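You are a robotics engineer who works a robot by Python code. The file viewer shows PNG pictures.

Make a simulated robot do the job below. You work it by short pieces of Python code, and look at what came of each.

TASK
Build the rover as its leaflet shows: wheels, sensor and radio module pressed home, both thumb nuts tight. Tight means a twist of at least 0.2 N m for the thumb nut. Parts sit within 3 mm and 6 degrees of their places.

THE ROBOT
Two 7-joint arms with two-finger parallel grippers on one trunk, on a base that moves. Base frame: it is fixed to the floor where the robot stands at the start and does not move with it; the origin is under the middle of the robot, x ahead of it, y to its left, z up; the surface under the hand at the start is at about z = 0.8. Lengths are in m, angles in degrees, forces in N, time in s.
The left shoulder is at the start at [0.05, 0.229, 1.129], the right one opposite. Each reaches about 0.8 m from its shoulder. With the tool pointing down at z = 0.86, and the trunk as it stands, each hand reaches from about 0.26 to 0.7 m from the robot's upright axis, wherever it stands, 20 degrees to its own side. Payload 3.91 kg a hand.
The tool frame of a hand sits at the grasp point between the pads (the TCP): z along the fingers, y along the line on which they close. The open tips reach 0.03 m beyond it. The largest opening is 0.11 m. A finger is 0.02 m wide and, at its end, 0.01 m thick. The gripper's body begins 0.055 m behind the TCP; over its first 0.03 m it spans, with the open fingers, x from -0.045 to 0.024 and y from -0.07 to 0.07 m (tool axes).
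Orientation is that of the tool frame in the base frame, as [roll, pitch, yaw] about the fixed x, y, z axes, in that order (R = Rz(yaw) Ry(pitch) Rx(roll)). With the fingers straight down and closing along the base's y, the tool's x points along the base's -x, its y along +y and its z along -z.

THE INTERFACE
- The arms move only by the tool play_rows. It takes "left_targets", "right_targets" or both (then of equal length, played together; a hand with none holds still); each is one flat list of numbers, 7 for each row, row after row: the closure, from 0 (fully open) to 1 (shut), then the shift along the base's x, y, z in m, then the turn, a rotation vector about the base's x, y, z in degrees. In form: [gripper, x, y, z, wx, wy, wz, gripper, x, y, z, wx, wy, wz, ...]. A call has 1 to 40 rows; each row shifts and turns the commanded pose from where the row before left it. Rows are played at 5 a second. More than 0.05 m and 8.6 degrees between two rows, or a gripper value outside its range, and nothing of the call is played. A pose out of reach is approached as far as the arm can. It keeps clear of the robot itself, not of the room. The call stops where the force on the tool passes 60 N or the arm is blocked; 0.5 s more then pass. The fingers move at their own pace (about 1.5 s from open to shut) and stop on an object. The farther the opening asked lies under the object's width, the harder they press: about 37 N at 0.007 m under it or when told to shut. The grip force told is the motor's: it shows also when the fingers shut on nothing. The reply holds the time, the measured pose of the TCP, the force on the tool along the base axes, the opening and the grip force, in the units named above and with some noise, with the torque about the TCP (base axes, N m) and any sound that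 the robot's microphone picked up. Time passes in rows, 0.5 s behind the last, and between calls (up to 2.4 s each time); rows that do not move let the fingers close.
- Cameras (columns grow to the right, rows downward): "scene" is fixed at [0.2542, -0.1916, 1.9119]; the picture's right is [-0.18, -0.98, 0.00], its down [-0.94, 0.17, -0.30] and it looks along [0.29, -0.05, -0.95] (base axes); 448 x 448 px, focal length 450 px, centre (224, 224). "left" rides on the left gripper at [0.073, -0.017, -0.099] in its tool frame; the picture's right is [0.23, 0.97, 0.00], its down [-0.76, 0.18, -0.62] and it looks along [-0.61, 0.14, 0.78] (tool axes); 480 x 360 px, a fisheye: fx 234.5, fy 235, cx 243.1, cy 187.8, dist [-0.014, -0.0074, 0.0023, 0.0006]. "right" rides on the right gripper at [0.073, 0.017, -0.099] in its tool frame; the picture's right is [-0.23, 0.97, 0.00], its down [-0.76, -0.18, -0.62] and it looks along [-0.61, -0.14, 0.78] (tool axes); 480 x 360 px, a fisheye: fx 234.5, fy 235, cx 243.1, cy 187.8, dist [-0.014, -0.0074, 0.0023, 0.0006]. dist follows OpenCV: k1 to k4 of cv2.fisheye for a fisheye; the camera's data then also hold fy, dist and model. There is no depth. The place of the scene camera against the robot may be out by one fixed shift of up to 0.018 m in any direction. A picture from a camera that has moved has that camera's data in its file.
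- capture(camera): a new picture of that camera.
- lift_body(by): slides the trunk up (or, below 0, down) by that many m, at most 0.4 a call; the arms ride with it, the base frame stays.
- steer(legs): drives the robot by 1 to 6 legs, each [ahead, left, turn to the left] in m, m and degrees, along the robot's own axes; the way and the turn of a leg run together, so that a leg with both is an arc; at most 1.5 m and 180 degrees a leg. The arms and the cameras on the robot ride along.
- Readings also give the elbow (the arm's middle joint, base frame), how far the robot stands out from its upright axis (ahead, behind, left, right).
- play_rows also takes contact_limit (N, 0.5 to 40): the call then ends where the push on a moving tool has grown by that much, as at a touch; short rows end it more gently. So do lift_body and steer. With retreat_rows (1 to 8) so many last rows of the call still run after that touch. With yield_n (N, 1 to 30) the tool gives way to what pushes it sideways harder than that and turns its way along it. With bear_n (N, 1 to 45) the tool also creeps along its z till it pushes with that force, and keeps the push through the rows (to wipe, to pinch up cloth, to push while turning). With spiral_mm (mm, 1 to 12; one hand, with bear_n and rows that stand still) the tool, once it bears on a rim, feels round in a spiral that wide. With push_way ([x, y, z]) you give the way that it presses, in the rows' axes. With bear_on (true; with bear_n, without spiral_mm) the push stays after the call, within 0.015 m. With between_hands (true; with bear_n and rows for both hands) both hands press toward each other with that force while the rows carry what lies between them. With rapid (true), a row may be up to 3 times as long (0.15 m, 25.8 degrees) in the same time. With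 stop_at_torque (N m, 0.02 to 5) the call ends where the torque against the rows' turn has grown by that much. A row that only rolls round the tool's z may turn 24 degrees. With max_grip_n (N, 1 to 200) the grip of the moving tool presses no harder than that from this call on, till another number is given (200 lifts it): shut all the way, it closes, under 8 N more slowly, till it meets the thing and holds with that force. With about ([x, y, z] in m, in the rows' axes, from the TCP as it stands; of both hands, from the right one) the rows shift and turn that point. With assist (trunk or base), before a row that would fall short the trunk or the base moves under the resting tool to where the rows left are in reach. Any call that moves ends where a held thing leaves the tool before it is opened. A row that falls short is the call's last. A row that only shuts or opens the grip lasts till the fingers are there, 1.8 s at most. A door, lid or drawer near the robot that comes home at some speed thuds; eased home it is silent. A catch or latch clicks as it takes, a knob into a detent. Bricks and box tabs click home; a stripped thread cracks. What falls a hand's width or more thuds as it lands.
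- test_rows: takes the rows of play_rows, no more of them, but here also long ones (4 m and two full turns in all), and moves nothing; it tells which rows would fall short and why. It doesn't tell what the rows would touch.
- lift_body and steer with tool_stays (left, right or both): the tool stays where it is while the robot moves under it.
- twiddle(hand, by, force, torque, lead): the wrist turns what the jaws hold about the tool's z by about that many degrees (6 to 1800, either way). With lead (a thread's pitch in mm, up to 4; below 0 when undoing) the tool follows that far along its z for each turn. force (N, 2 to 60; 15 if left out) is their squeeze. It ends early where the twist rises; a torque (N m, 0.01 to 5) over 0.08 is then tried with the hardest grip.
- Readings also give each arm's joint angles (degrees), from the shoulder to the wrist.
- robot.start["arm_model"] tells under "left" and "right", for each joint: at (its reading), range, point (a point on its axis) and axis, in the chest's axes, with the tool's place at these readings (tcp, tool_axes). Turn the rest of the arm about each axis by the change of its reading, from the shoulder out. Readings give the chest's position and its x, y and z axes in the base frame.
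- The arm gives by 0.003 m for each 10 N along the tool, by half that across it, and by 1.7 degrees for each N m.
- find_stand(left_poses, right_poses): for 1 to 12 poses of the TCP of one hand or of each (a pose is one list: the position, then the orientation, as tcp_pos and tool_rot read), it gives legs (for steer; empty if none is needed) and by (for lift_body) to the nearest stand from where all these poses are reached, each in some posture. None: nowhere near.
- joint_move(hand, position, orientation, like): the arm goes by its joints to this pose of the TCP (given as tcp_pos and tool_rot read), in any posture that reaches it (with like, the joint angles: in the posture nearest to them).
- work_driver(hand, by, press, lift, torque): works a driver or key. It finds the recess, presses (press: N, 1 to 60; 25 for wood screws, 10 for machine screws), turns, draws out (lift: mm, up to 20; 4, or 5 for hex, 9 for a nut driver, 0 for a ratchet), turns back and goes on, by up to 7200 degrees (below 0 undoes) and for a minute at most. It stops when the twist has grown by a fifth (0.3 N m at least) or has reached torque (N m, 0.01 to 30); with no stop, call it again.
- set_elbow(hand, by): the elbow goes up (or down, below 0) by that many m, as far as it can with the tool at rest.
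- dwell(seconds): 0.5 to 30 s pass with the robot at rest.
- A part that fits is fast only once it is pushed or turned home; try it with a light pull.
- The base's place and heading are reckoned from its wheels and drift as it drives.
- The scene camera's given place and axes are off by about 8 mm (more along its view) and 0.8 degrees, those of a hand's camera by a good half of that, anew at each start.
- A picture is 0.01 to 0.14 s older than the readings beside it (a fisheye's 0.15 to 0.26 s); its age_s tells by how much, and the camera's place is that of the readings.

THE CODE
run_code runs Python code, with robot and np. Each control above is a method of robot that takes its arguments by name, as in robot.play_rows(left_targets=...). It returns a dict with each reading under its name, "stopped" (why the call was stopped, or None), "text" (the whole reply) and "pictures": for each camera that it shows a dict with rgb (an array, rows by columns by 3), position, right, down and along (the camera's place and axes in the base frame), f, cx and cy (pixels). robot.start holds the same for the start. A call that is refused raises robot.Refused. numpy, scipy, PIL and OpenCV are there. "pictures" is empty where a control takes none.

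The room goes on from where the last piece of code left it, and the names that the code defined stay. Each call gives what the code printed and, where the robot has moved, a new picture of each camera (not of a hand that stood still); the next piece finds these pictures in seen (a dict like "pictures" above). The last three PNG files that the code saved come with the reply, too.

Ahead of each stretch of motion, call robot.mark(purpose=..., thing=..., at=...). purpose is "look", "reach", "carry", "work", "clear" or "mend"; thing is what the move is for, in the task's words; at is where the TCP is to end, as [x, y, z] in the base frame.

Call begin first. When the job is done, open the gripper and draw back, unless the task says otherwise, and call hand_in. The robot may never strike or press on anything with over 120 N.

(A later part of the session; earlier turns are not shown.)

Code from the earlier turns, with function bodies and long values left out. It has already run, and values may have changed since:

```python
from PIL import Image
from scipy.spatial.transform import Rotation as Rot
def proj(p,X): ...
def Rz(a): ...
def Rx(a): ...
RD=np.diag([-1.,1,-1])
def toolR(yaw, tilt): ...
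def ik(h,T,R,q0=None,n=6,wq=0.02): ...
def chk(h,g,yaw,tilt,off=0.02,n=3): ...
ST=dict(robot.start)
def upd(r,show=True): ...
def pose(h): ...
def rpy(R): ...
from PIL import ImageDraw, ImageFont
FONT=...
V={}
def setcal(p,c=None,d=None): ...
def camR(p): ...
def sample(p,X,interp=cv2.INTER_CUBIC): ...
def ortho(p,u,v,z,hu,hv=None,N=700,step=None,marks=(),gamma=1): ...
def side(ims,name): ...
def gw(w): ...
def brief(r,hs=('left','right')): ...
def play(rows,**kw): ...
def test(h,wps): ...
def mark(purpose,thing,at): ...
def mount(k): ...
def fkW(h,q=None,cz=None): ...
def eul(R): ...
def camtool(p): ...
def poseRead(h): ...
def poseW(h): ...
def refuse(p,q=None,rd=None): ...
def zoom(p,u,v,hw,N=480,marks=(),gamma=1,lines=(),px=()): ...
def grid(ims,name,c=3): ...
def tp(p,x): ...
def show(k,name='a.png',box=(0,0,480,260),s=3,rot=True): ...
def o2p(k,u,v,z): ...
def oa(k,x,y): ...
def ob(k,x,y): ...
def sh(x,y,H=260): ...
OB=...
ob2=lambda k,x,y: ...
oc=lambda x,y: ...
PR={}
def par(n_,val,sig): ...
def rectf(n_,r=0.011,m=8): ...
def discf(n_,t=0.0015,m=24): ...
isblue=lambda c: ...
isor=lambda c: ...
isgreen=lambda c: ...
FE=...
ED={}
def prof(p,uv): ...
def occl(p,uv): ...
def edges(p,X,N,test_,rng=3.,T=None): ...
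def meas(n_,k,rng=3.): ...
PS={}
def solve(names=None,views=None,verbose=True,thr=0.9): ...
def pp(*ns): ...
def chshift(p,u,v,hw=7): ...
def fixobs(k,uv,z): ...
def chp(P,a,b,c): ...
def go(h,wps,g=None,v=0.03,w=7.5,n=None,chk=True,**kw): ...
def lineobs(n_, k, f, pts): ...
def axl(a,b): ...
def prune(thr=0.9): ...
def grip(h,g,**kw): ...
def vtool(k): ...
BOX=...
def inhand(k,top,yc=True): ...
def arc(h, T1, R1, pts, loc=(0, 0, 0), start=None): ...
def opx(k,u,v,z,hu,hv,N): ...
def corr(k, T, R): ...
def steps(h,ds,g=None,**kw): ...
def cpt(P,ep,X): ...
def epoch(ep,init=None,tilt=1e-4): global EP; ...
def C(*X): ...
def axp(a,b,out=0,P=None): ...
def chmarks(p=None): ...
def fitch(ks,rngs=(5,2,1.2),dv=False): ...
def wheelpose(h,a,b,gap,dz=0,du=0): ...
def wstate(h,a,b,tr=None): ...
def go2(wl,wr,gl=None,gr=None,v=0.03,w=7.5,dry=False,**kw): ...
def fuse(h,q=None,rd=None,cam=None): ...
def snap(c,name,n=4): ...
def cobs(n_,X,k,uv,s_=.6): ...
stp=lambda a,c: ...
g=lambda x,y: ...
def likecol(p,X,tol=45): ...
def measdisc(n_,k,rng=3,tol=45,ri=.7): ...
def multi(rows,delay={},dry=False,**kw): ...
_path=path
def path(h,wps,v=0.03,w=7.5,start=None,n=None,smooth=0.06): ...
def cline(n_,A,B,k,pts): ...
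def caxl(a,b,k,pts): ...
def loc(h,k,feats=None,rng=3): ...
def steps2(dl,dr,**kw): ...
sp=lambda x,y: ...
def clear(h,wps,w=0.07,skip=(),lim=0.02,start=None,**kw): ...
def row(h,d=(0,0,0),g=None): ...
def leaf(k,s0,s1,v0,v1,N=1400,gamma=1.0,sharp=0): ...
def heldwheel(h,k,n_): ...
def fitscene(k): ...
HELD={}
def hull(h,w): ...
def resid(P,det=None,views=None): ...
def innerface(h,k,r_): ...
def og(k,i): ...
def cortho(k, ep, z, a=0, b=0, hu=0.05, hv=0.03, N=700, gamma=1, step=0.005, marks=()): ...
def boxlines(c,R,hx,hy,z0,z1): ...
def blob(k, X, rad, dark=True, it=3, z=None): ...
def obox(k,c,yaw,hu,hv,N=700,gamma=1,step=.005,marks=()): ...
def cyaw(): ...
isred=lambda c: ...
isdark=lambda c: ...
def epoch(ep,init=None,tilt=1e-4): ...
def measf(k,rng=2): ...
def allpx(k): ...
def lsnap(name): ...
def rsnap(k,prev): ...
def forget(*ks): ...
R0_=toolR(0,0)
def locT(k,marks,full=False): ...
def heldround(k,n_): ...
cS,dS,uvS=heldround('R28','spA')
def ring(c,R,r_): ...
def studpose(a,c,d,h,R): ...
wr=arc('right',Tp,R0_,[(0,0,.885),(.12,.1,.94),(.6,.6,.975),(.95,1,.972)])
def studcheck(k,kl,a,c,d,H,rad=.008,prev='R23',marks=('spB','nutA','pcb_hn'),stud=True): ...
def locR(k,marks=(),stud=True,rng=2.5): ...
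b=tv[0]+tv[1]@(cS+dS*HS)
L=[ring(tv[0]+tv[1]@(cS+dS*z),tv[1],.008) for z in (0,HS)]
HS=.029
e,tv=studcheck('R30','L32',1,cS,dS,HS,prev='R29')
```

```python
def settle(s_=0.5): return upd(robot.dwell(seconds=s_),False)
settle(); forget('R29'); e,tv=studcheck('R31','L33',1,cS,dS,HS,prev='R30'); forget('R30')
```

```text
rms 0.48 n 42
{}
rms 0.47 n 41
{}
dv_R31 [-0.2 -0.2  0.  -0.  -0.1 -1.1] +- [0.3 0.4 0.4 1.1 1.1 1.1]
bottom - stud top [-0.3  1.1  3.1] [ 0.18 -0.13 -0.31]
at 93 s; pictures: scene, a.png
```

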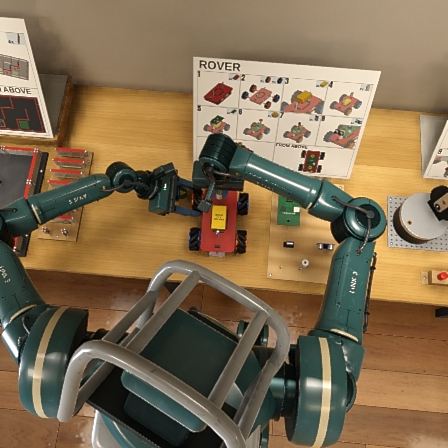

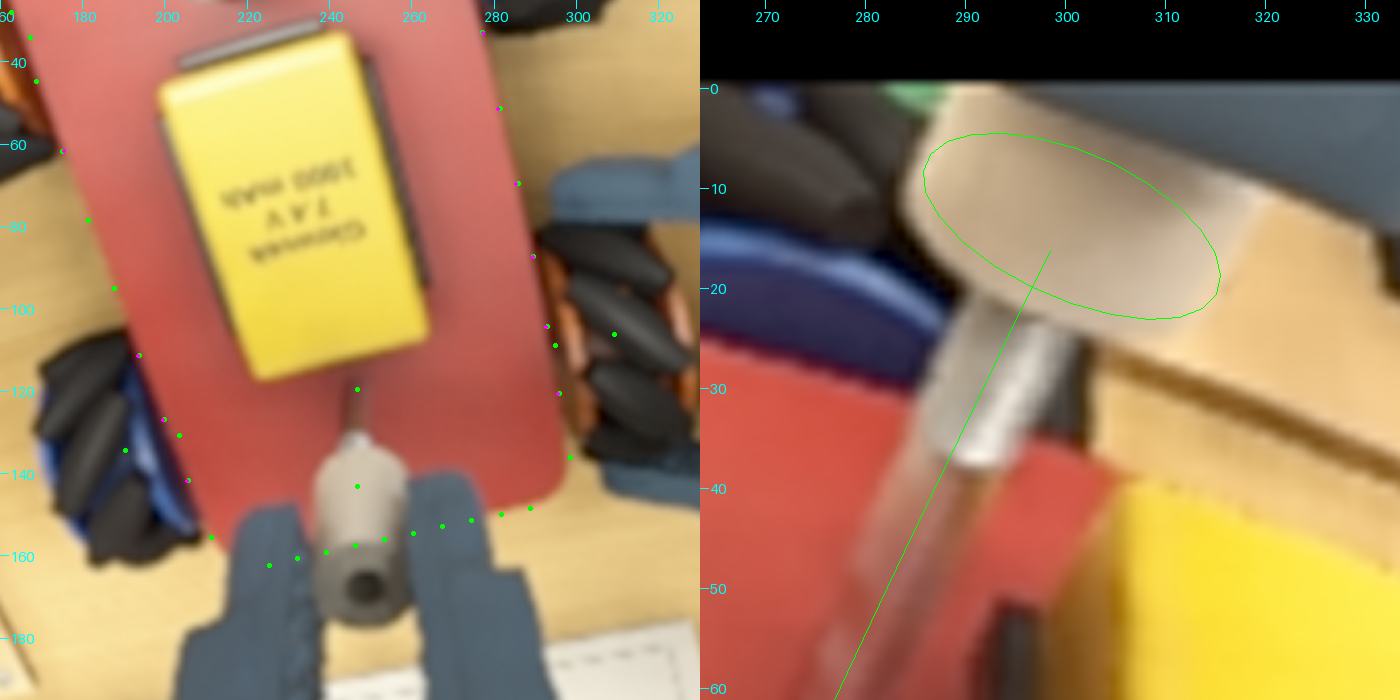

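```python
HS=.030
r=steps('right',[(.1,-1.0,0),(0,0,-.3)]+[(0,0,-1.2)]*4+[(0,0,-2.5)]*2,contact_limit=5)
if not r['stopped']:
    r=steps('right',[(0,0,-4.5)]*7+[(0,0,-2)]*2+[(0,0,-1)]*2,contact_limit=6)
settle(); e,tv=studcheck('R32','L34',1,cS,dS,HS,prev='R31'); forget('R32'); brief(ST)
```

```text
t 94.6 stopped: None
  > right joints allow a turn about the tool's z of: [280.0, -60.0]
  right [ 0.6607 -0.0846  0.9378] yaw/tilt/roll [ 0.1 -0.1 -0.4] F [-0.2 -0.3 -0.4] T [-0.01  0.04 -0.04] open 0.0147 37.0 q [82.9, 15.2, -81.1, 89.8, -97.0, 97.3, -106.9] cz 1.1284
t 97.2 stopped: None
  > right joints allow a turn about the tool's z of: [280.0, -60.0]
  right [ 0.6601 -0.0847  0.9009] yaw/tilt/roll [ 0.  -0.  -0.3] F [-1.1 -0.9  3. ] T [-0.04  0.02 -0.02] open 0.0147 37.0 q [79.7, 15.4, -83.6, 89.5, -100.0, 93.8, -107.2] cz 1.1284
rms 0.43 n 40
{}
rms 0.41 n 36
{}
dv_R32 [ 0.2 -0.3  0.2 -0.1  0.2 -1.1] +- [0.2 0.3 0.3 1.1 1.1 1.1]
bottom - stud top [ -0.3   0.4 -44.4] [ 0.14 -0.06 -0.32]
t 97.7 stopped: None
  > left_mean force: [0.34, 1.02, -0.14]
  > right_mean force: [0.03, -0.99, 2.8]
  left [ 0.6635 -0.006   0.8534] yaw/tilt/roll [ 92.1 -50.   -0.1] F [-0.1  1.2 -0.1] T [0.06 0.03 0.03] open 0.0588 36.8 q [70.0, 45.9, -91.1, 98.3, -65.4, 39.5, -56.5] cz 1.1284
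  right [ 0.6601 -0.0847  0.9009] yaw/tilt/roll [ 0.1 -0.1 -0.3] F [ 0.  -0.8  2.8] T [-0.    0.01 -0.01] open 0.0147 37.2 q [79.7, 15.4, -83.6, 89.5, -100.0, 93.8, -107.3] cz 1.1284
at 98 s; pictures: scene, right, a.png
```

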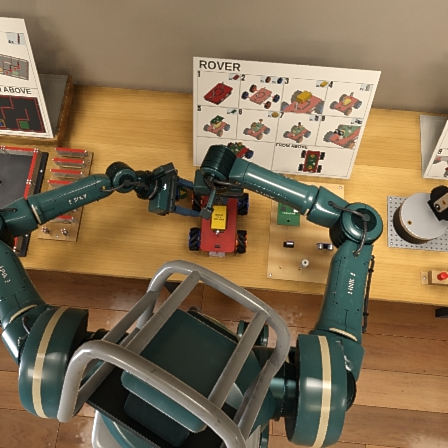

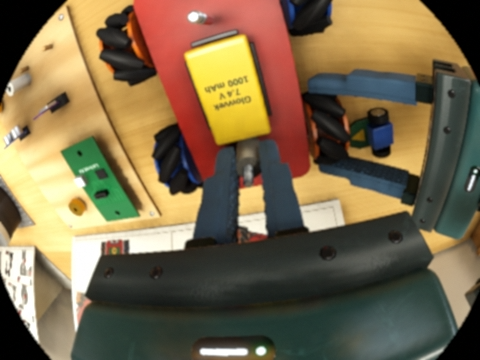

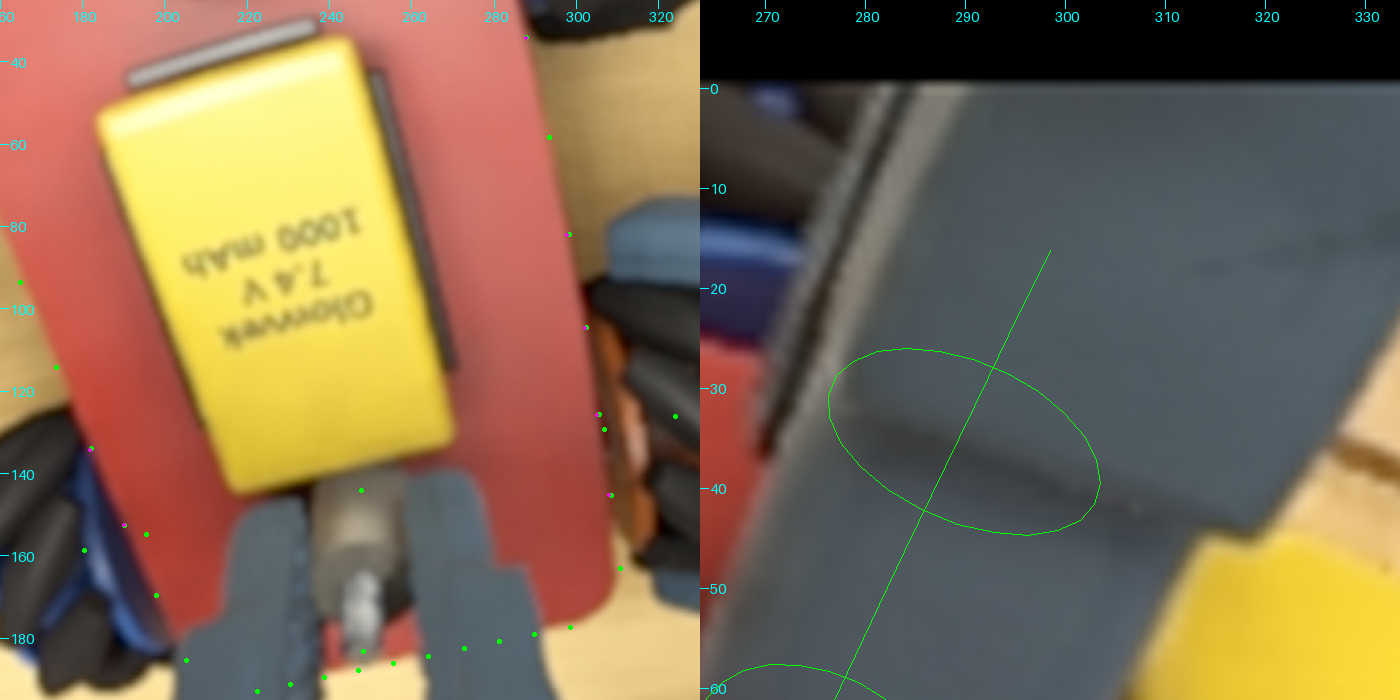

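```python
def path(h,wps,v=0.03,w=7.5,start=None,n=None,smooth=0.06,rest=3):
    r=_path(h,wps,v,w,start,None if n is None else max(n-1,1),smooth); return np.r_[r,np.tile([r[-1,0],0,0,0,0,0,0],(rest,1))]
HELD.clear(); t,R=poseW('right'); Tg=np.array([*PR['p_spB'][:2],.8535])
wr=arc('right',Tg+[0,0,.02],R0_,[(0,0,.925),(.08,.1,.947),(.75,.8,.935),(.97,1,.90)])
clear('right',wr,.028)
mark('clear','spacer',t+[0,0,.04]); grip('right',gw(.028))
mark('reach','spacer',Tg); go('right',wr)
snap('right','R33'); lsnap('L35')
tv=locT('R33',('spB','nutA','nutB','pcb_hn','pcb_hf')); print(tv[0]-Tg,eul(tv[1]))
grid([zoom(V['R33'],245,135,55,N=700,marks=[PR[n_] for n_ in PR if n_.startswith('p_')],px=allpx('R33')),zoom(V['L35'],290,45,45,N=700,lines=[ring(C(stp(1,0)(PR))+[0,0,z],np.eye(3),.008) for z in (0,.03)],gamma=.7)],'a.png')
```

```text
clearance right {('finger', 'chassis'): (0.0111, 0.02), ('finger', 'studF'): (0.0057, 0.11), ('finger', 'wfr'): (0.0185, 0.02), ('finger', 'wfl'): (0.0171, 0.02), ('finger', 'bat'): (0.0031, 0.02), ('finger', 'spB'): (0.0086, 0.93)}
t 98.3 stopped: None
  > left_mean force: [0.2, 0.26, -0.12]
  > right_mean force: [0.02, -0.47, 0.83]
  > right joints allow a turn about the tool's z of: [280.0, -60.0]
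  right [ 0.6601 -0.0846  0.8998] yaw/tilt/roll [ 0.1 -0.1 -0.4] F [-0.9 -0.6  0.9] T [-0.03  0.01 -0.02] open 0.028 0.1 q [79.6, 15.4, -83.7, 89.5, -100.1, 93.7, -107.3] cz 1.1283
t 101.6 stopped: None
  > left_mean force: [-0.13, 0.44, -0.27]
  > right_mean force: [0.19, -0.34, -0.04]
  > right joints allow a turn about the tool's z of: [290.0, -50.0]
  right [ 0.5319 -0.3078  0.8731] yaw/tilt/roll [0.1 0.1 0.3] F [-0.1 -0.2 -0.6] T [0.01 0.02 0.01] open 0.028 0.2 q [69.2, 65.5, -81.6, 131.8, -103.3, 87.5, -114.5] cz 1.1284
rms 0.57 n 4
{}
rms 0.57 n 4
{}
dv_R33 [ 0.3  0.5  0.8 -0.2  0.3 -0.1] +- [0.3 0.3 0.6 1.2 1.2 1.2]
[0.0014 0.0007 0.0194] [0.13 0.14 0.33]
at 102 s; pictures: scene, right, a.png
```

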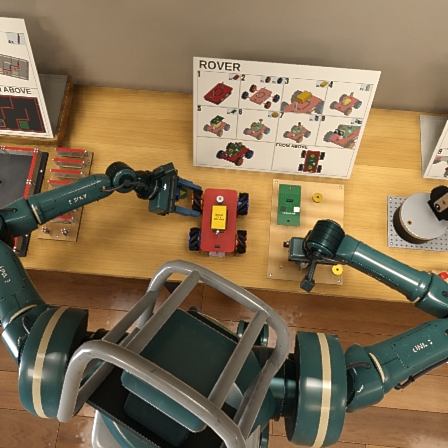

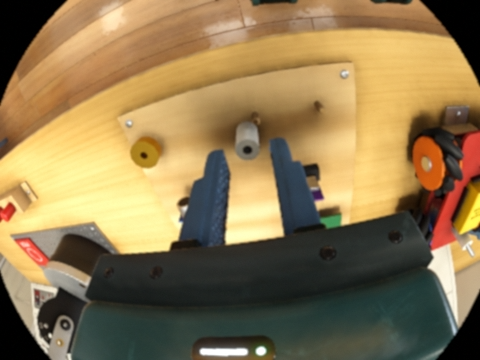

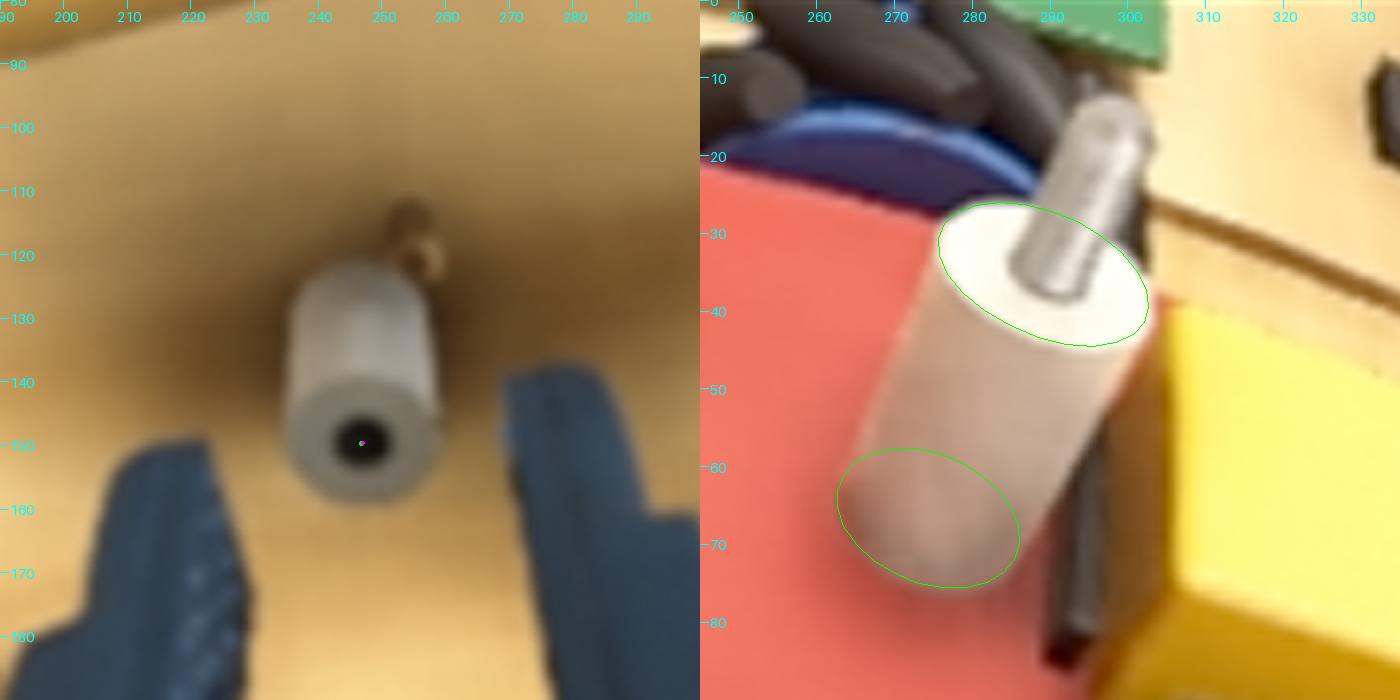

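```python
multi({'right':np.r_[path('right',[corr('R33',Tg,R0_)],n=4,rest=1),[row('right',g=1)]]})
snap('right','R34')
for k in ('R33','R34'):
    for n_ in ('tr_nl','tr_nr'): OB[n_][k]=blob(k,PR['p_'+n_],.006,False); PS[n_]=.7
OB['nutB']['R34']=blob('R34',PR['p_nutB'],.006); solve(['dv_R33','dv_R34','p_tr_nl','p_tr_nr'],['R33','R34'])
cS,dS,uvS=heldround('R34','spB'); cS[1]=0; dS[1]=0
BOX.pop('spB'); BOX['spF']=(.651,.668,-.094,-.077,.85,.884); HELD['right']=np.vstack([ring(cS+dS*z,np.eye(3),.008) for z in (0,HS)])
Tp=studpose(-1,cS,dS*HS,PR['stud'][1]+.004,R0_)
wr=arc('right',Tp,R0_,[(0,0,.885),(.1,.1,.94),(.6,.6,.975),(.95,1,.972)])
clear('right',wr,.016,lim=.015)
mark('carry','spacer',studpose(-1,cS,dS*HS,0,R0_)); go('right',wr)
e,tv=studcheck('R35','L36',-1,cS,dS,HS,prev='R31',marks=('nutA','nutB','pcb_hn'))
```

```text
t 103.0 stopped: None
  > left_mean force: [0.2, 0.32, -0.12]
  > right_mean force: [0.46, 0.16, 0.18]
  > right joints allow a turn about the tool's z of: [290.0, -60.0]
  right [ 0.5308 -0.3089  0.8547] yaw/tilt/roll [ 0.  -0.2 -0.2] F [-0.3  1.2  0.2] T [-0.02 -0.04 -0.02] open 0.0144 36.4 q [67.1, 65.0, -83.1, 130.9, -106.3, 86.1, -114.5] cz 1.1284
rms 0.32 n 14
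{}
moved [ 0.0003 -0.0004  0.    ] in hand [-0.0007  0.      0.0184]
clearance right {('held', 'table'): (0.0086, 0.02), ('held', 'studN'): (0.0028, 0.93)}
t 106.3 stopped: None
  > left_mean force: [0.58, 0.06, -0.18]
  > right_mean force: [-0.01, 0.08, -0.32]
  > right joints allow a turn about the tool's z of: [260.0, -80.0]
  right [ 0.5714 -0.0881  0.949 ] yaw/tilt/roll [ 0.  -0.2  0.2] F [0.  0.6 0.1] T [-0.03 -0.01 -0.01] open 0.0144 36.7 q [82.6, 19.4, -80.5, 110.3, -93.9, 98.8, -90.4] cz 1.129
rms 0.56 n 31
{}
rms 0.37 n 28
{}
dv_R35 [-0.1 -0.4  0.5  0.2  0.7 -1.5] +- [0.4 0.4 0.4 1.1 1.  1. ]
bottom - stud top [0.6 0.7 1.8] [ 0.14 -0.21  0.2 ]
at 106 s; pictures: scene, right, a.png
```

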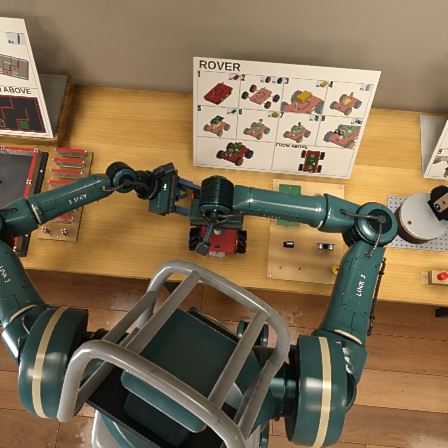

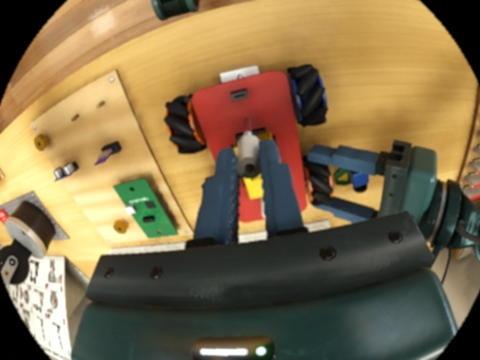

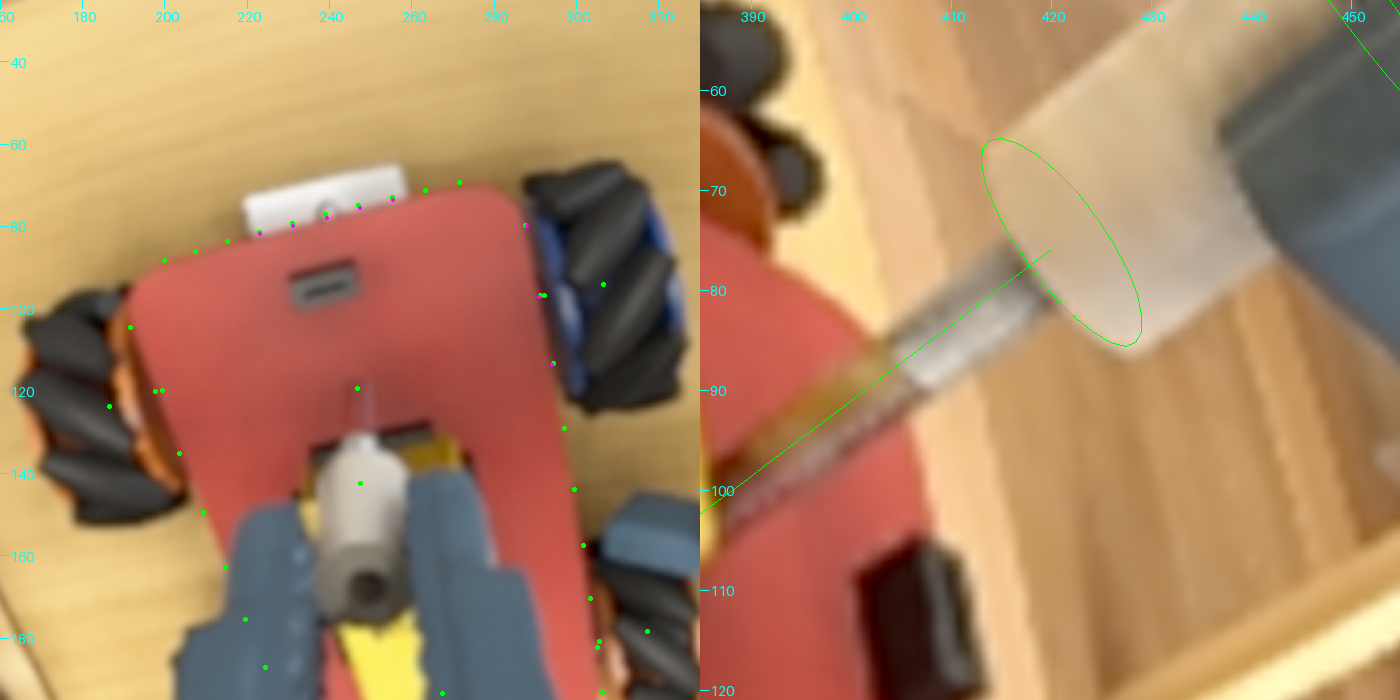

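```python
def vview(k,X,hw=.012,hh=.02,N=600,gamma=.8,step=.002):
    # view on the upright plane through X that faces the camera
    p=V[k]; d=X-p['position']; d[2]=0; d/=np.linalg.norm(d); rt=np.array([d[1],-d[0],0]); s_=N/(2*hh); W=int(2*hw*s_)
    a,z=np.meshgrid((np.arange(W)+.5)/s_-hw,hh-(np.arange(N)+.5)/s_); I=sample(p,X+a[...,None]*rt+z[...,None]*[0,0,1.])
    im=Image.fromarray((255*(I/255)**gamma).astype(np.uint8)); dr=ImageDraw.Draw(im)
    for x in np.arange(-hw,hw,step):
        for zz in np.arange(-hh,hh,step*2): dr.point(((x+hw)*s_,(hh-zz)*s_),fill='cyan')
    dr.line([hw*s_,0,hw*s_,N],fill='lime'); dr.line([0,hh*s_,10,hh*s_],fill='lime'); dr.text((5,5),k+' right='+str(rt[:2].round(2)),fill='cyan',font=FONT); return im
X=C(stp(-1,1)(PR))
side([vview('R35',X,hw=.014,hh=.06,N=1200),vview('L36',X,hw=.014,hh=.02,N=800),zoom(V['R35'],245,120,40,N=600,marks=[C(stp(-1,x)(PR)) for x in (0,.66)]+[C(PR['sock'])],lines=[ring(tv[0]+tv[1]@(cS+dS*z),tv[1],.008) for z in (0,HS)])],'a.png')
```

```text
at 106 s; pictures: a.png
```

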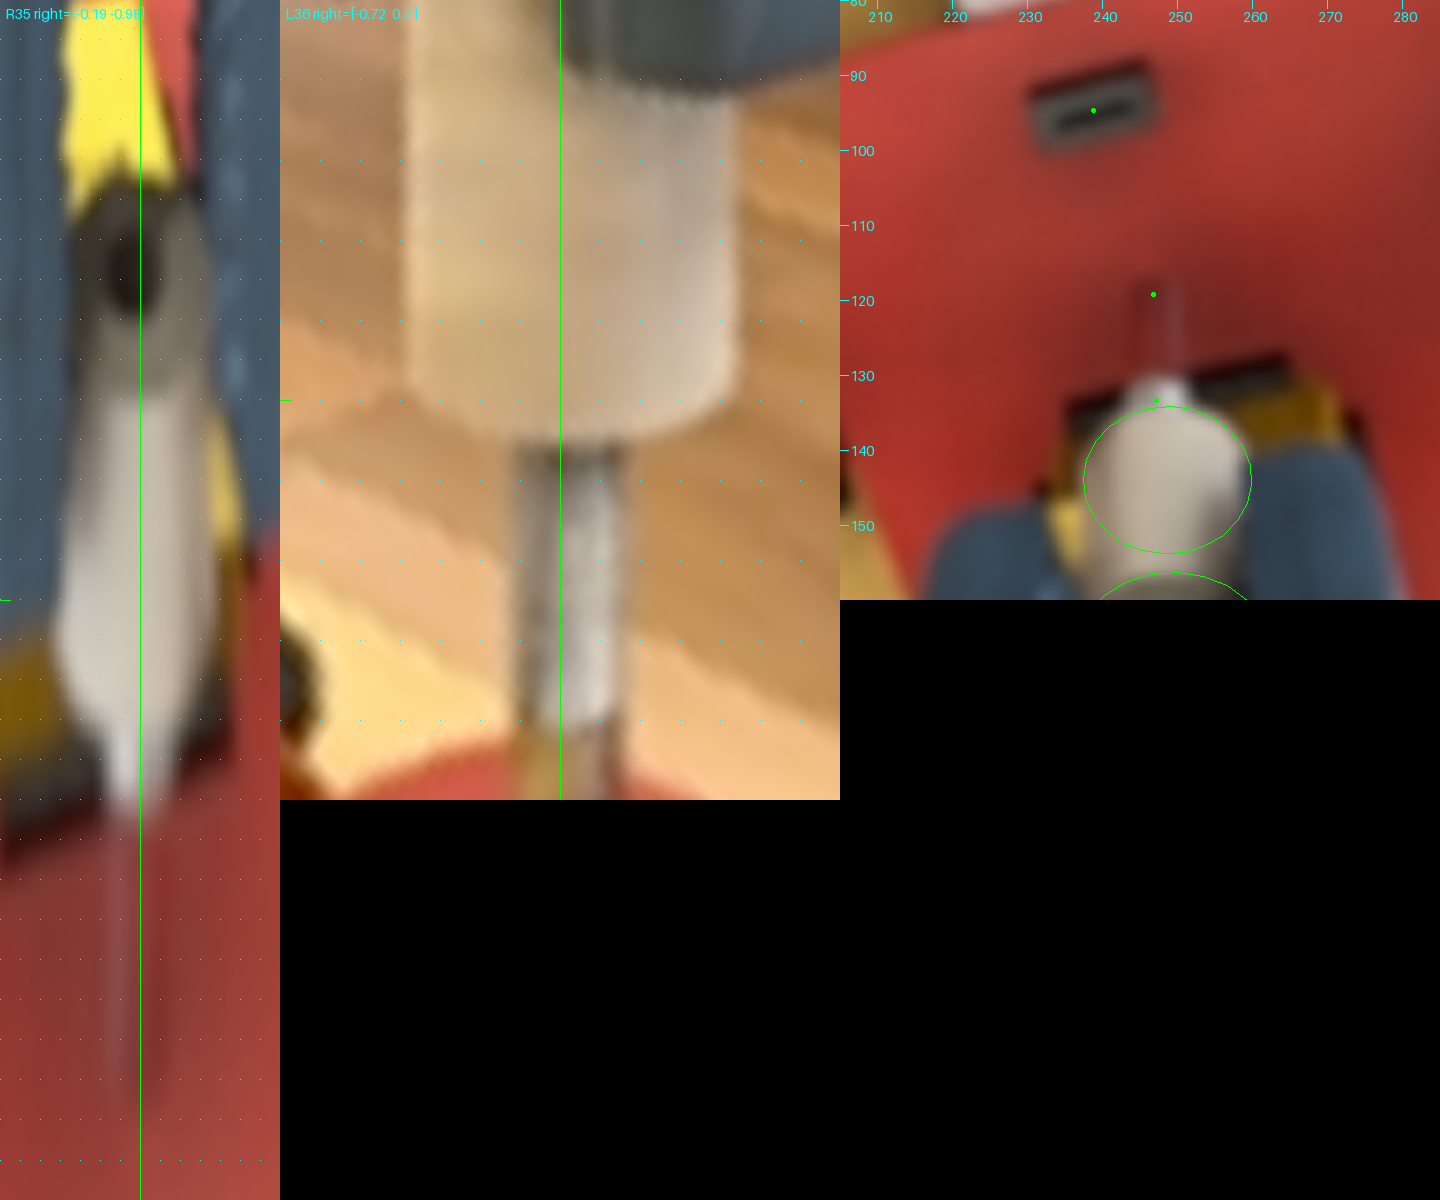

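```python
r=steps('right',[(-.4,-.4,0)]+[(0,0,-1.2)]*3+[(0,0,-2.5)]*2,contact_limit=5)
if not r['stopped']:
    r=steps('right',[(0,0,-4.6)]*7+[(0,0,-2)]*2+[(0,0,-1)]*2+[(0,0,0)]*2,contact_limit=6)
forget('R31','R35x'); e,tv=studcheck('R36','L37',-1,cS,dS,HS,prev='R35',marks=('nutA','nutB','pcb_hn')); forget('R35','R36')
side([vview('L2',np.array([.683,-.2335,.815]),hw=.06,hh=.02,N=400,gamma=.6)],'b.png')
grid([zoom(V['L3'],42,125,35,N=700,gamma=.6),zoom(V['R36'],100,205,40,N=700,gamma=.6)],'b.png')
```

```text
t 107.9 stopped: None
  > right joints allow a turn about the tool's z of: [260.0, -80.0]
  right [ 0.5714 -0.0886  0.9406] yaw/tilt/roll [ 0.  -0.1  0.2] F [ 0.   0.6 -0.6] T [-0.01 -0.01 -0.04] open 0.0144 37.2 q [81.8, 19.6, -81.2, 110.5, -95.0, 98.1, -90.5] cz 1.129
t 110.7 stopped: None
  > left_mean force: [-0.58, 0.17, 0.37]
  > right_mean force: [3.18, -1.19, 1.28]
  > right joints allow a turn about the tool's z of: [270.0, -80.0]
  right [ 0.5702 -0.0886  0.9039] yaw/tilt/roll [-0.1  0.1  0.3] F [ 2.3 -0.1  0.6] T [ 0.01 -0.08 -0.01] open 0.0144 36.8 q [78.4, 20.0, -84.6, 110.5, -99.8, 94.8, -90.8] cz 1.129
rms 1.59 n 25
{('c_e', 'R36'): 1.67}
rms 0.47 n 21
{}
dv_R36 [-0.2 -0.7  0.4  0.   1.  -2.1] +- [0.3 0.3 0.4 1.1 1.1 1. ]
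bottom - stud top [ -0.9   0.2 -43.4] [0.14 0.09 0.24]
at 111 s; pictures: scene, right, a.png, b.png
```

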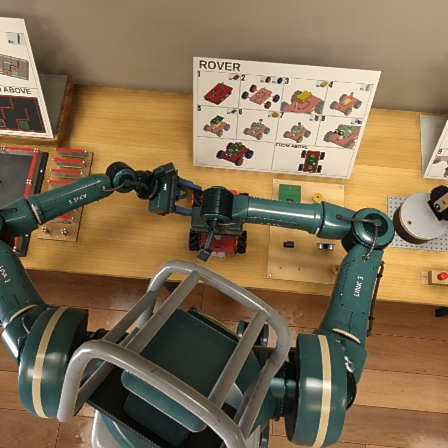

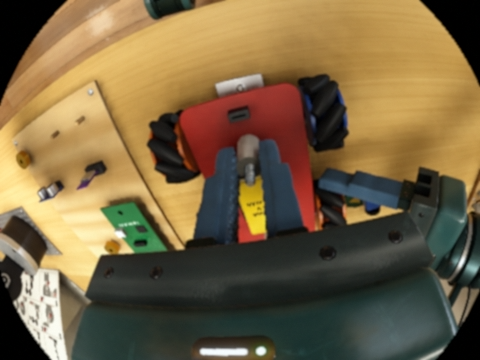

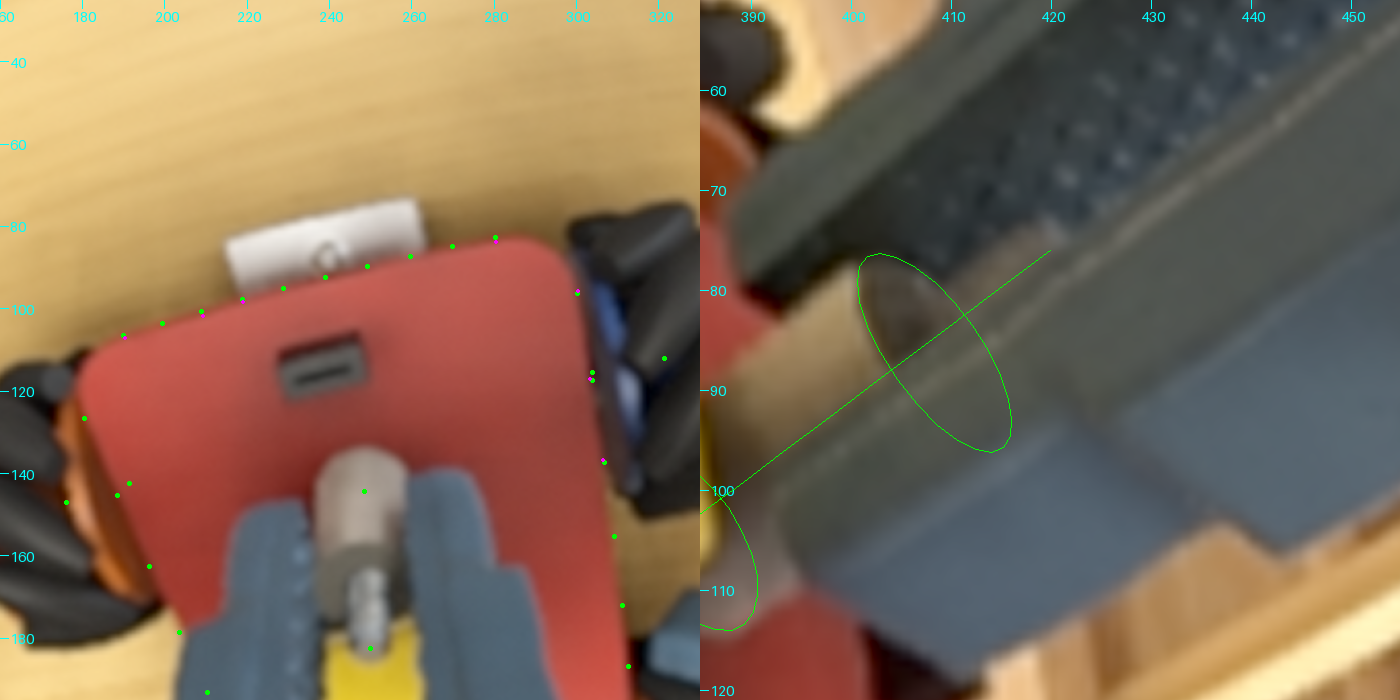

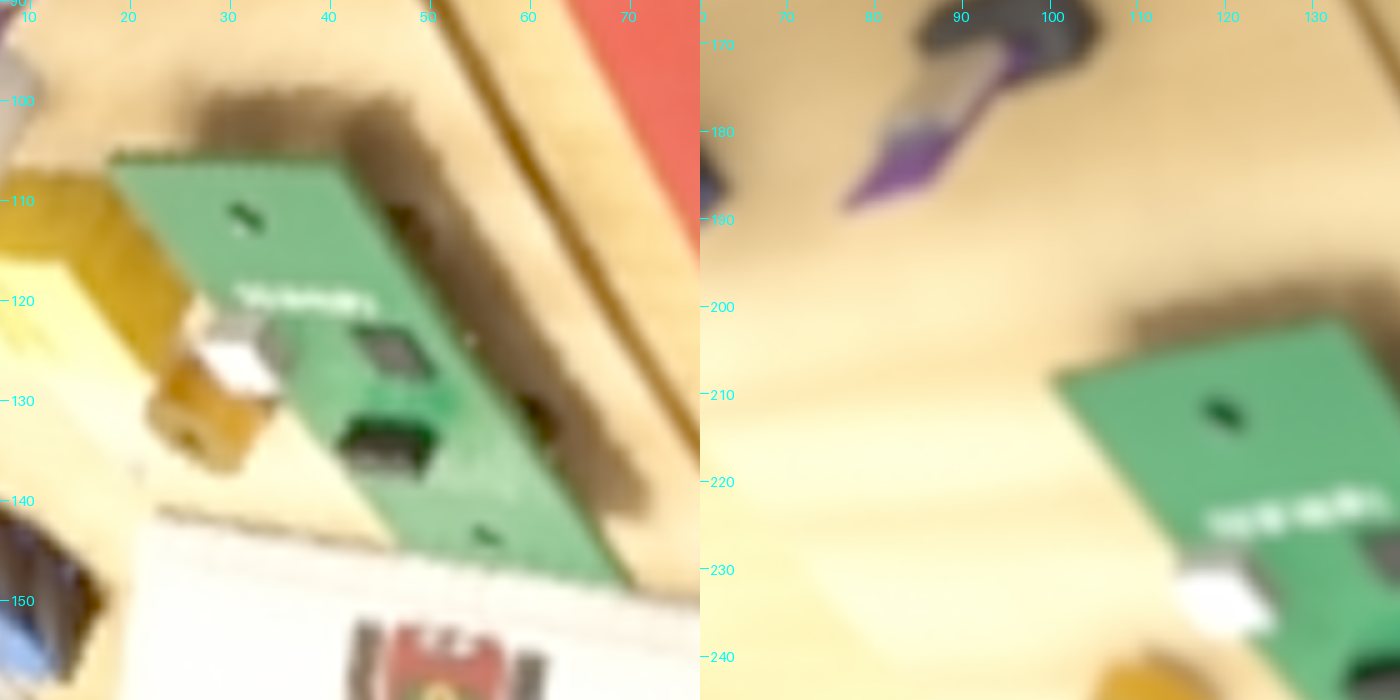

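```python
steps('right',[(.8,0,-.7),(0,0,-.8)])
HELD.clear(); BOX['spN']=(.563,.58,-.097,-.08,.85,.884); t,R=poseW('right')
pc=(PR['p_pcb_hn']+PR['p_pcb_hf'])/2; Rg=toolR(np.degrees(PR['pcb'][2]),0); Tg=np.array([*pc[:2],.8445])
wr=arc('right',Tg+[0,0,.025],Rg,[(0,0,.925),(.08,.1,.947),(.75,.8,.93),(.97,1,.90)])
clear('right',wr,.028); clear('right',wr[2:]+[(Tg,Rg)],.07,start=wr[1])
mark('clear','spacer',t+[0,0,.04]); grip('right',gw(.028))
mark('reach','board',Tg); rows=path('right',wr); rows[3:,0]=gw(.07); multi({'right':rows})
snap('right','R37'); lsnap('L38')
tv=locT('R37',('nutA','nutB','pcb_hn','pcb_hf'),True); print(tv[0]-Tg,eul(tv[1])); pp('pcb','p_pcb','cal_r','cp_e','stud')
grid([obox('R37',np.array([*PR['pcb'][:2],PR['pcb'][3]]),np.degrees(PR['pcb'][2]),.06,.04,N=960),zoom(V['L38'],400,95,35,N=640,lines=[ring(C(stp(-1,0)(PR))+[0,0,z],np.eye(3),.008) for z in (0,.03)],gamma=.7)],'a.png')
```

```text
t 111.4 stopped: None
  > right joints allow a turn about the tool's z of: [270.0, -80.0]
  right [ 0.5703 -0.0879  0.9029] yaw/tilt/roll [ 0.  -0.1  0.3] F [0.1 0.3 2.4] T [-0.03  0.02 -0.02] open 0.0144 37.1 q [78.3, 19.9, -84.7, 110.3, -99.8, 94.7, -91.0] cz 1.129
clearance right {('finger', 'chassis'): (0.0131, 0.03), ('finger', 'studN'): (0.0069, 0.12), ('finger', 'wnl'): (0.0186, 0.03), ('finger', 'bat'): (0.0049, 0.03), ('finger', 'spN'): (0.0048, 0.05), ('finger', 'pcb'): (0.0105, 0.93)}
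clearance right {('finger', 'studN'): (0.0164, 0.11), ('finger', 'pcb'): (0.0047, 1.0), ('finger', 'nutA'): (0.0151, 0.89), ('finger', 'table'): (0.0145, 1.0)}
t 112.0 stopped: None
  > left_mean force: [-0.22, 0.42, -0.24]
  > right_mean force: [0.33, -0.04, 1.74]
  > right joints allow a turn about the tool's z of: [270.0, -80.0]
  right [ 0.5699 -0.0882  0.9013] yaw/tilt/roll [-0.  -0.1  0.2] F [0.1 0.5 0.1] T [ 0.    0.   -0.02] open 0.0284 0.0 q [78.2, 19.9, -84.9, 110.2, -99.9, 94.6, -91.0] cz 1.1289
t 115.1 stopped: None
  > left_mean force: [-0.17, 0.41, -0.01]
  > right_mean force: [0.31, 0.35, -0.14]
  > right joints allow a turn about the tool's z of: [300.0, -40.0]
  right [ 0.6838 -0.2624  0.869 ] yaw/tilt/roll [ 0.2 -0.1 -0.1] F [-0.4 -0.2 -0.4] T [ 0.02  0.01 -0.02] open 0.0705 0.0 q [75.5, 41.6, -82.8, 96.1, -101.0, 88.8, -126.6] cz 1.129
rms 0.59 n 27
{('pcb_hf', 'R37'): array([-0.8, -0.4])}
rms 0.59 n 27
{('pcb_hf', 'R37'): array([-0.8, -0.4])}
rms 0.49 n 1219
dv_R37 [ 0.3  0.1  0.1 -0.1  0.   0.2] +- [0.3 0.4 0.5 1.2 1.2 1.2]
[0.0002 0.0008 0.0249] [ 0.21 -0.07 -0.08]
cal_right [-2.9 -2.1 -2.4 -6.  -0.9 -5.6] +- [0.3 0.3 0.4 1.5 1.3 1. ]
pcb [ 683.5 -262.6    4.   821.1   56.    28.9    1.5] +- [0.4 0.3 3.1 0.5 0.3 0.2 0.4]
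p_pcb_hn [ 639.8 -262.9  821. ] +- [0.3 0.3 0.5]
p_pcb_hf [ 727.9 -262.4  821.3] +- [0.5 0.4 0.7]
stud [44.2 45.   0.1] +- [0.1 0.3 0.1]
cp_e [615.7 -86.7  40.   -0.   -0.3  -0.1] +- [0.4 0.5 3.7 0.2 3.6 2.9]
at 115 s; pictures: scene, right, a.png
```

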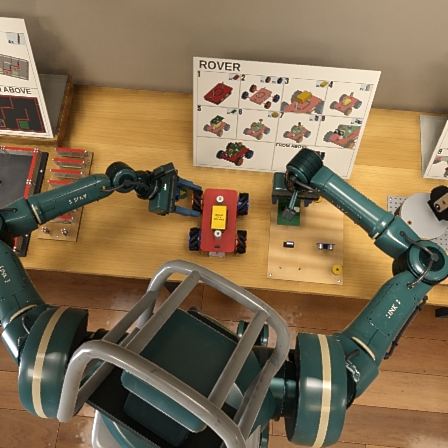

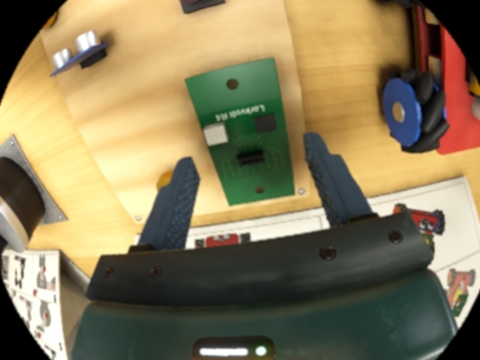

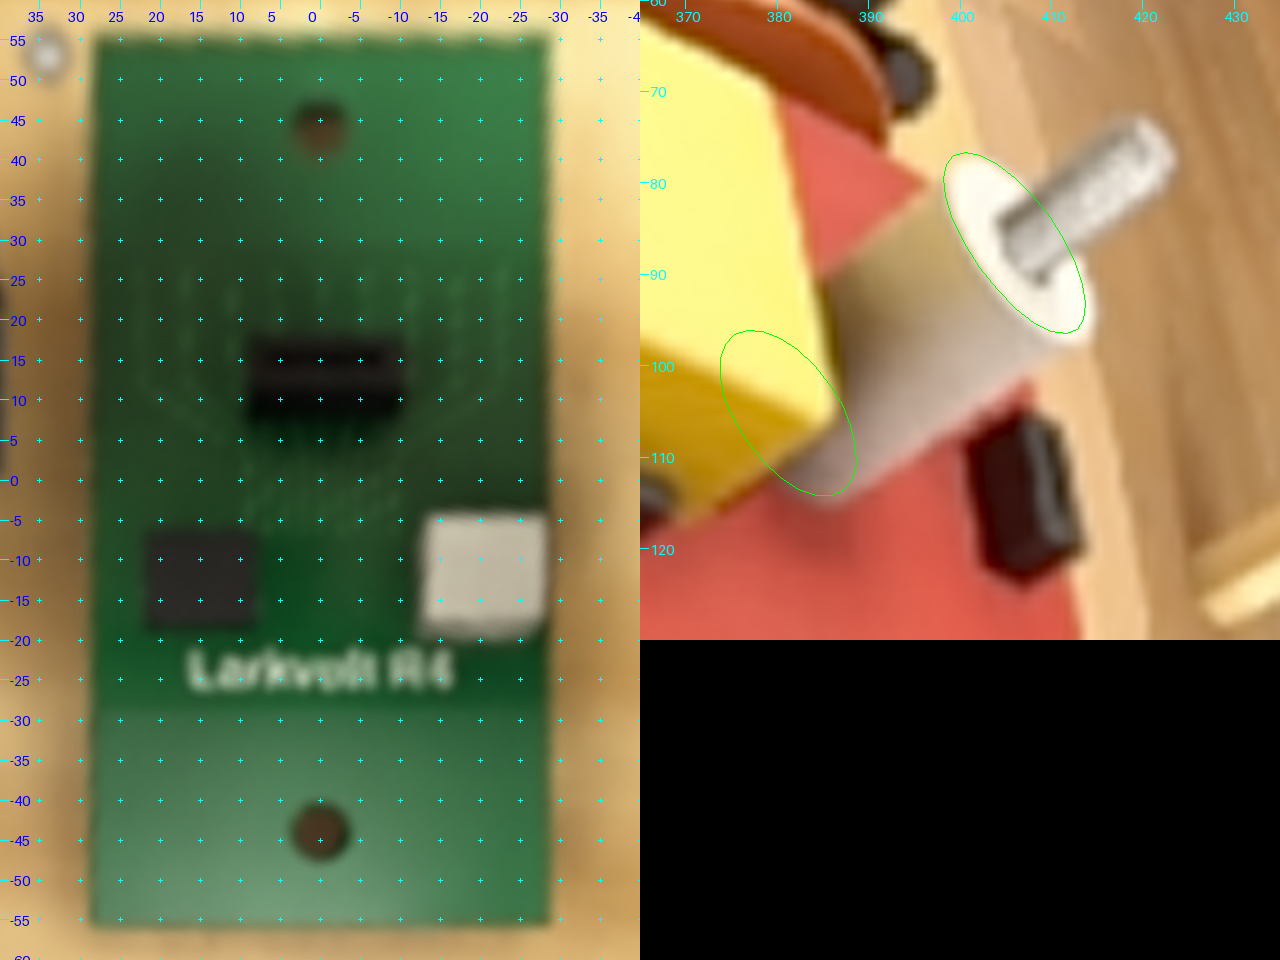

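```python
Rg=toolR(np.degrees(PR['pcb'][2]),0); Tg=np.array([*PR['pcb'][:2],.844])
multi({'right':np.r_[path('right',[corr('R37',Tg,Rg)],n=5,rest=1),[row('right',g=1)]]},max_grip_n=25)
settle(); snap('right','R38')
for n_ in ('tr_fl','tr_fr'):
    for k in ('R37','R38'):
        if not occl(V[k],proj(V[k],PR['p_'+n_])[None])[0]: OB[n_][k]=blob(k,PR['p_'+n_],.004,False)
def heldpcb(k,init):
    par('pcbh',init,np.array([.003,.003,.03,.001,1e-5,1e-5,1e-5])); FE['b_h']=(rectf('pcbh',.006,8),isgreen)
    for r_ in (3,1.2): meas('b_h',k,r_); solve(['pcbh'],[k])
    x=PR.pop('pcbh'); E=ED.pop(('b_h',k)); t,R=vtool(k); c=R.T@(x[[0,1,3]]-t); Rb=R.T@Rz(np.degrees(x[2])); print(x-init,c,Rot.from_matrix(RD@Rb).as_rotvec(degrees=True)); return c,Rb,x,E
cP,RP,x,E=heldpcb('R38',PR['pcb'])
obox('R38',x[[0,1,3]],np.degrees(x[2]),.06,.04,N=960).save('a.png')
```

```text
t 117.2 stopped: None
  > left_mean force: [-0.32, 0.06, -0.19]
  > right_mean force: [0.15, -0.02, 0.04]
  > right joints allow a turn about the tool's z of: [310.0, -40.0]
  right [ 0.6841 -0.2631  0.8434] yaw/tilt/roll [ 0.1 -0.2 -0.1] F [0.5 0.4 0.6] T [-0.01 -0.    0.02] open 0.057 22.2 q [73.1, 41.2, -83.9, 94.8, -103.0, 86.1, -127.1] cz 1.129
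rms 0.31 n 25
{}
rms 0.25 n 24
{}
[ 0.0002 -0.0005 -0.0009 -0.0002 -0.      0.     -0.    ] [ 0.0005 -0.0001  0.0227] [ 0.0951 -0.1233 -0.0316]
at 118 s; pictures: scene, right, a.png
```

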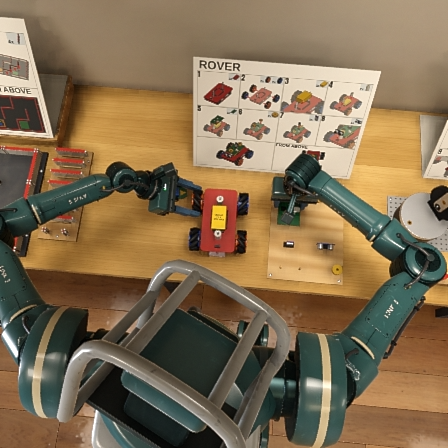

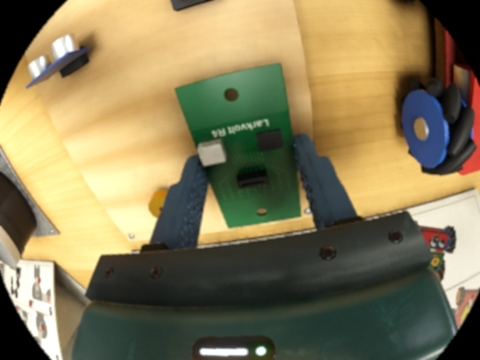

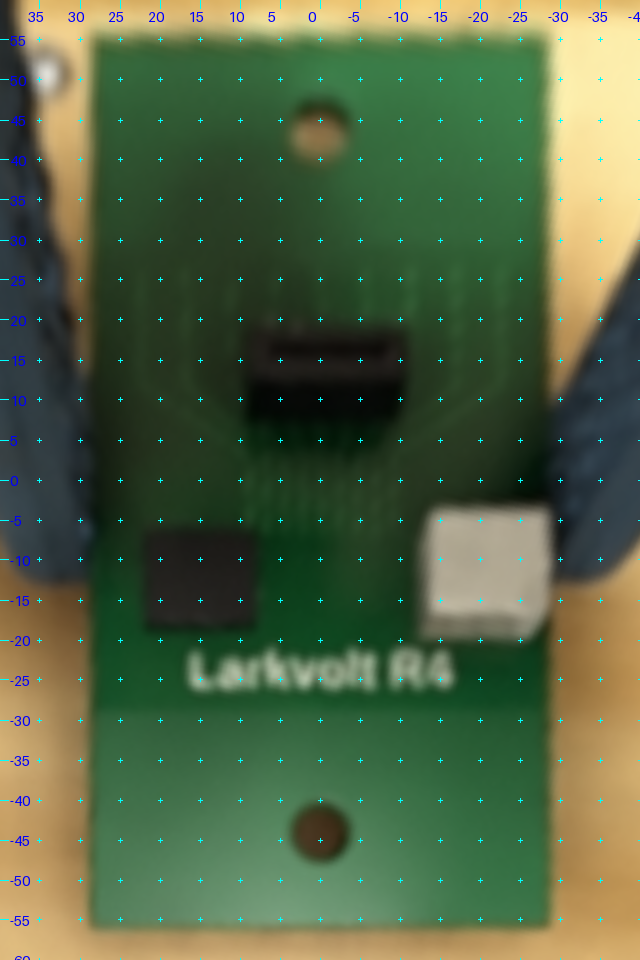

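```python
BOX.pop('pcb'); HELD['right']=np.array([cP+[x,y,.0016] for x in np.linspace(-.056,.056,29) for y in np.linspace(-.029,.029,12)])
Rp=Rz(cyaw())@RP.T; Tp=C(0,0,.0316)-Rp@cP
wr=arc('right',Tp+[0,0,.0185],Rp,[(0,0,.875),(.1,.1,.92),(.55,.6,.948),(.96,1,.945)])
clear('right',wr,.058,lim=.015)
mark('carry','board',Tp); go('right',wr)
def pcbcheck(k,kl):
    lsnap(kl); snap('right',k)
    for n_ in ('tr_nl','tr_fl'):
        if not occl(V[k],proj(V[k],PR['p_'+n_])[None])[0]: OB[n_][k]=blob(k,PR['p_'+n_],.005,False)
    tv=locR(k,('nutA','nutB')); c=tv[0]+tv[1]@cP; Rb=tv[1]@RP
    H=[c+Rb@[a*.0441,0,-.0016] for a in (-1,1)]
    for a,h_ in zip((-1,1),H): print('hole - stud top',((h_-C(stp(a,1)(PR)))*1000).round(1))
    L=boxlines(c,Rb,.056,.029,0,0)[:1]
    grid([zoom(V[k],240,90,70,N=700,marks=chmarks(V[k])+[C(PR['sock'])],px=allpx(k),gamma=.7),zoom(V[kl],345,70,95,N=700,lines=L,marks=[C(stp(a,1)(PR)) for a in (-1,1)],gamma=.7)],'a.png')
    side([vview(kk,C(stp(a,1)(PR)),hw=.008,hh=.014,N=600) for kk in (k,kl) for a in (-1,1)],'b.png')
pcbcheck('R39','L39')
```

```text
clearance right {('held', 'studN'): (0.002, 0.92), ('held', 'studF'): (0.0019, 1.0)}
t 120.6 stopped: None
  > left_mean force: [0.16, 0.07, -0.04]
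  > right_mean force: [-0.26, -0.11, -0.64]
  > right joints allow a turn about the tool's z of: [270.0, -70.0]
  right [ 0.6161 -0.0868  0.9272] yaw/tilt/roll [ 2.2  0.3 -0. ] F [ 0.2 -0.5 -0.5] T [-0.01  0.03 -0.02] open 0.057 21.3 q [81.8, 18.3, -82.9, 101.0, -97.1, 95.9, -100.8] cz 1.1289
rms 0.46 n 11
{}
rms 0.5 n 10
{}
dv_R39 [-0.4 -0.1  0.2  0.1  0.  -0.3] +- [0.3 0.5 0.5 1.1 1.1 1.1]
hole - stud top [ 0.1 -0.5  3.7]
hole - stud top [-0.1 -0.6  4.4]
at 121 s; pictures: scene, right, a.png, b.png
```

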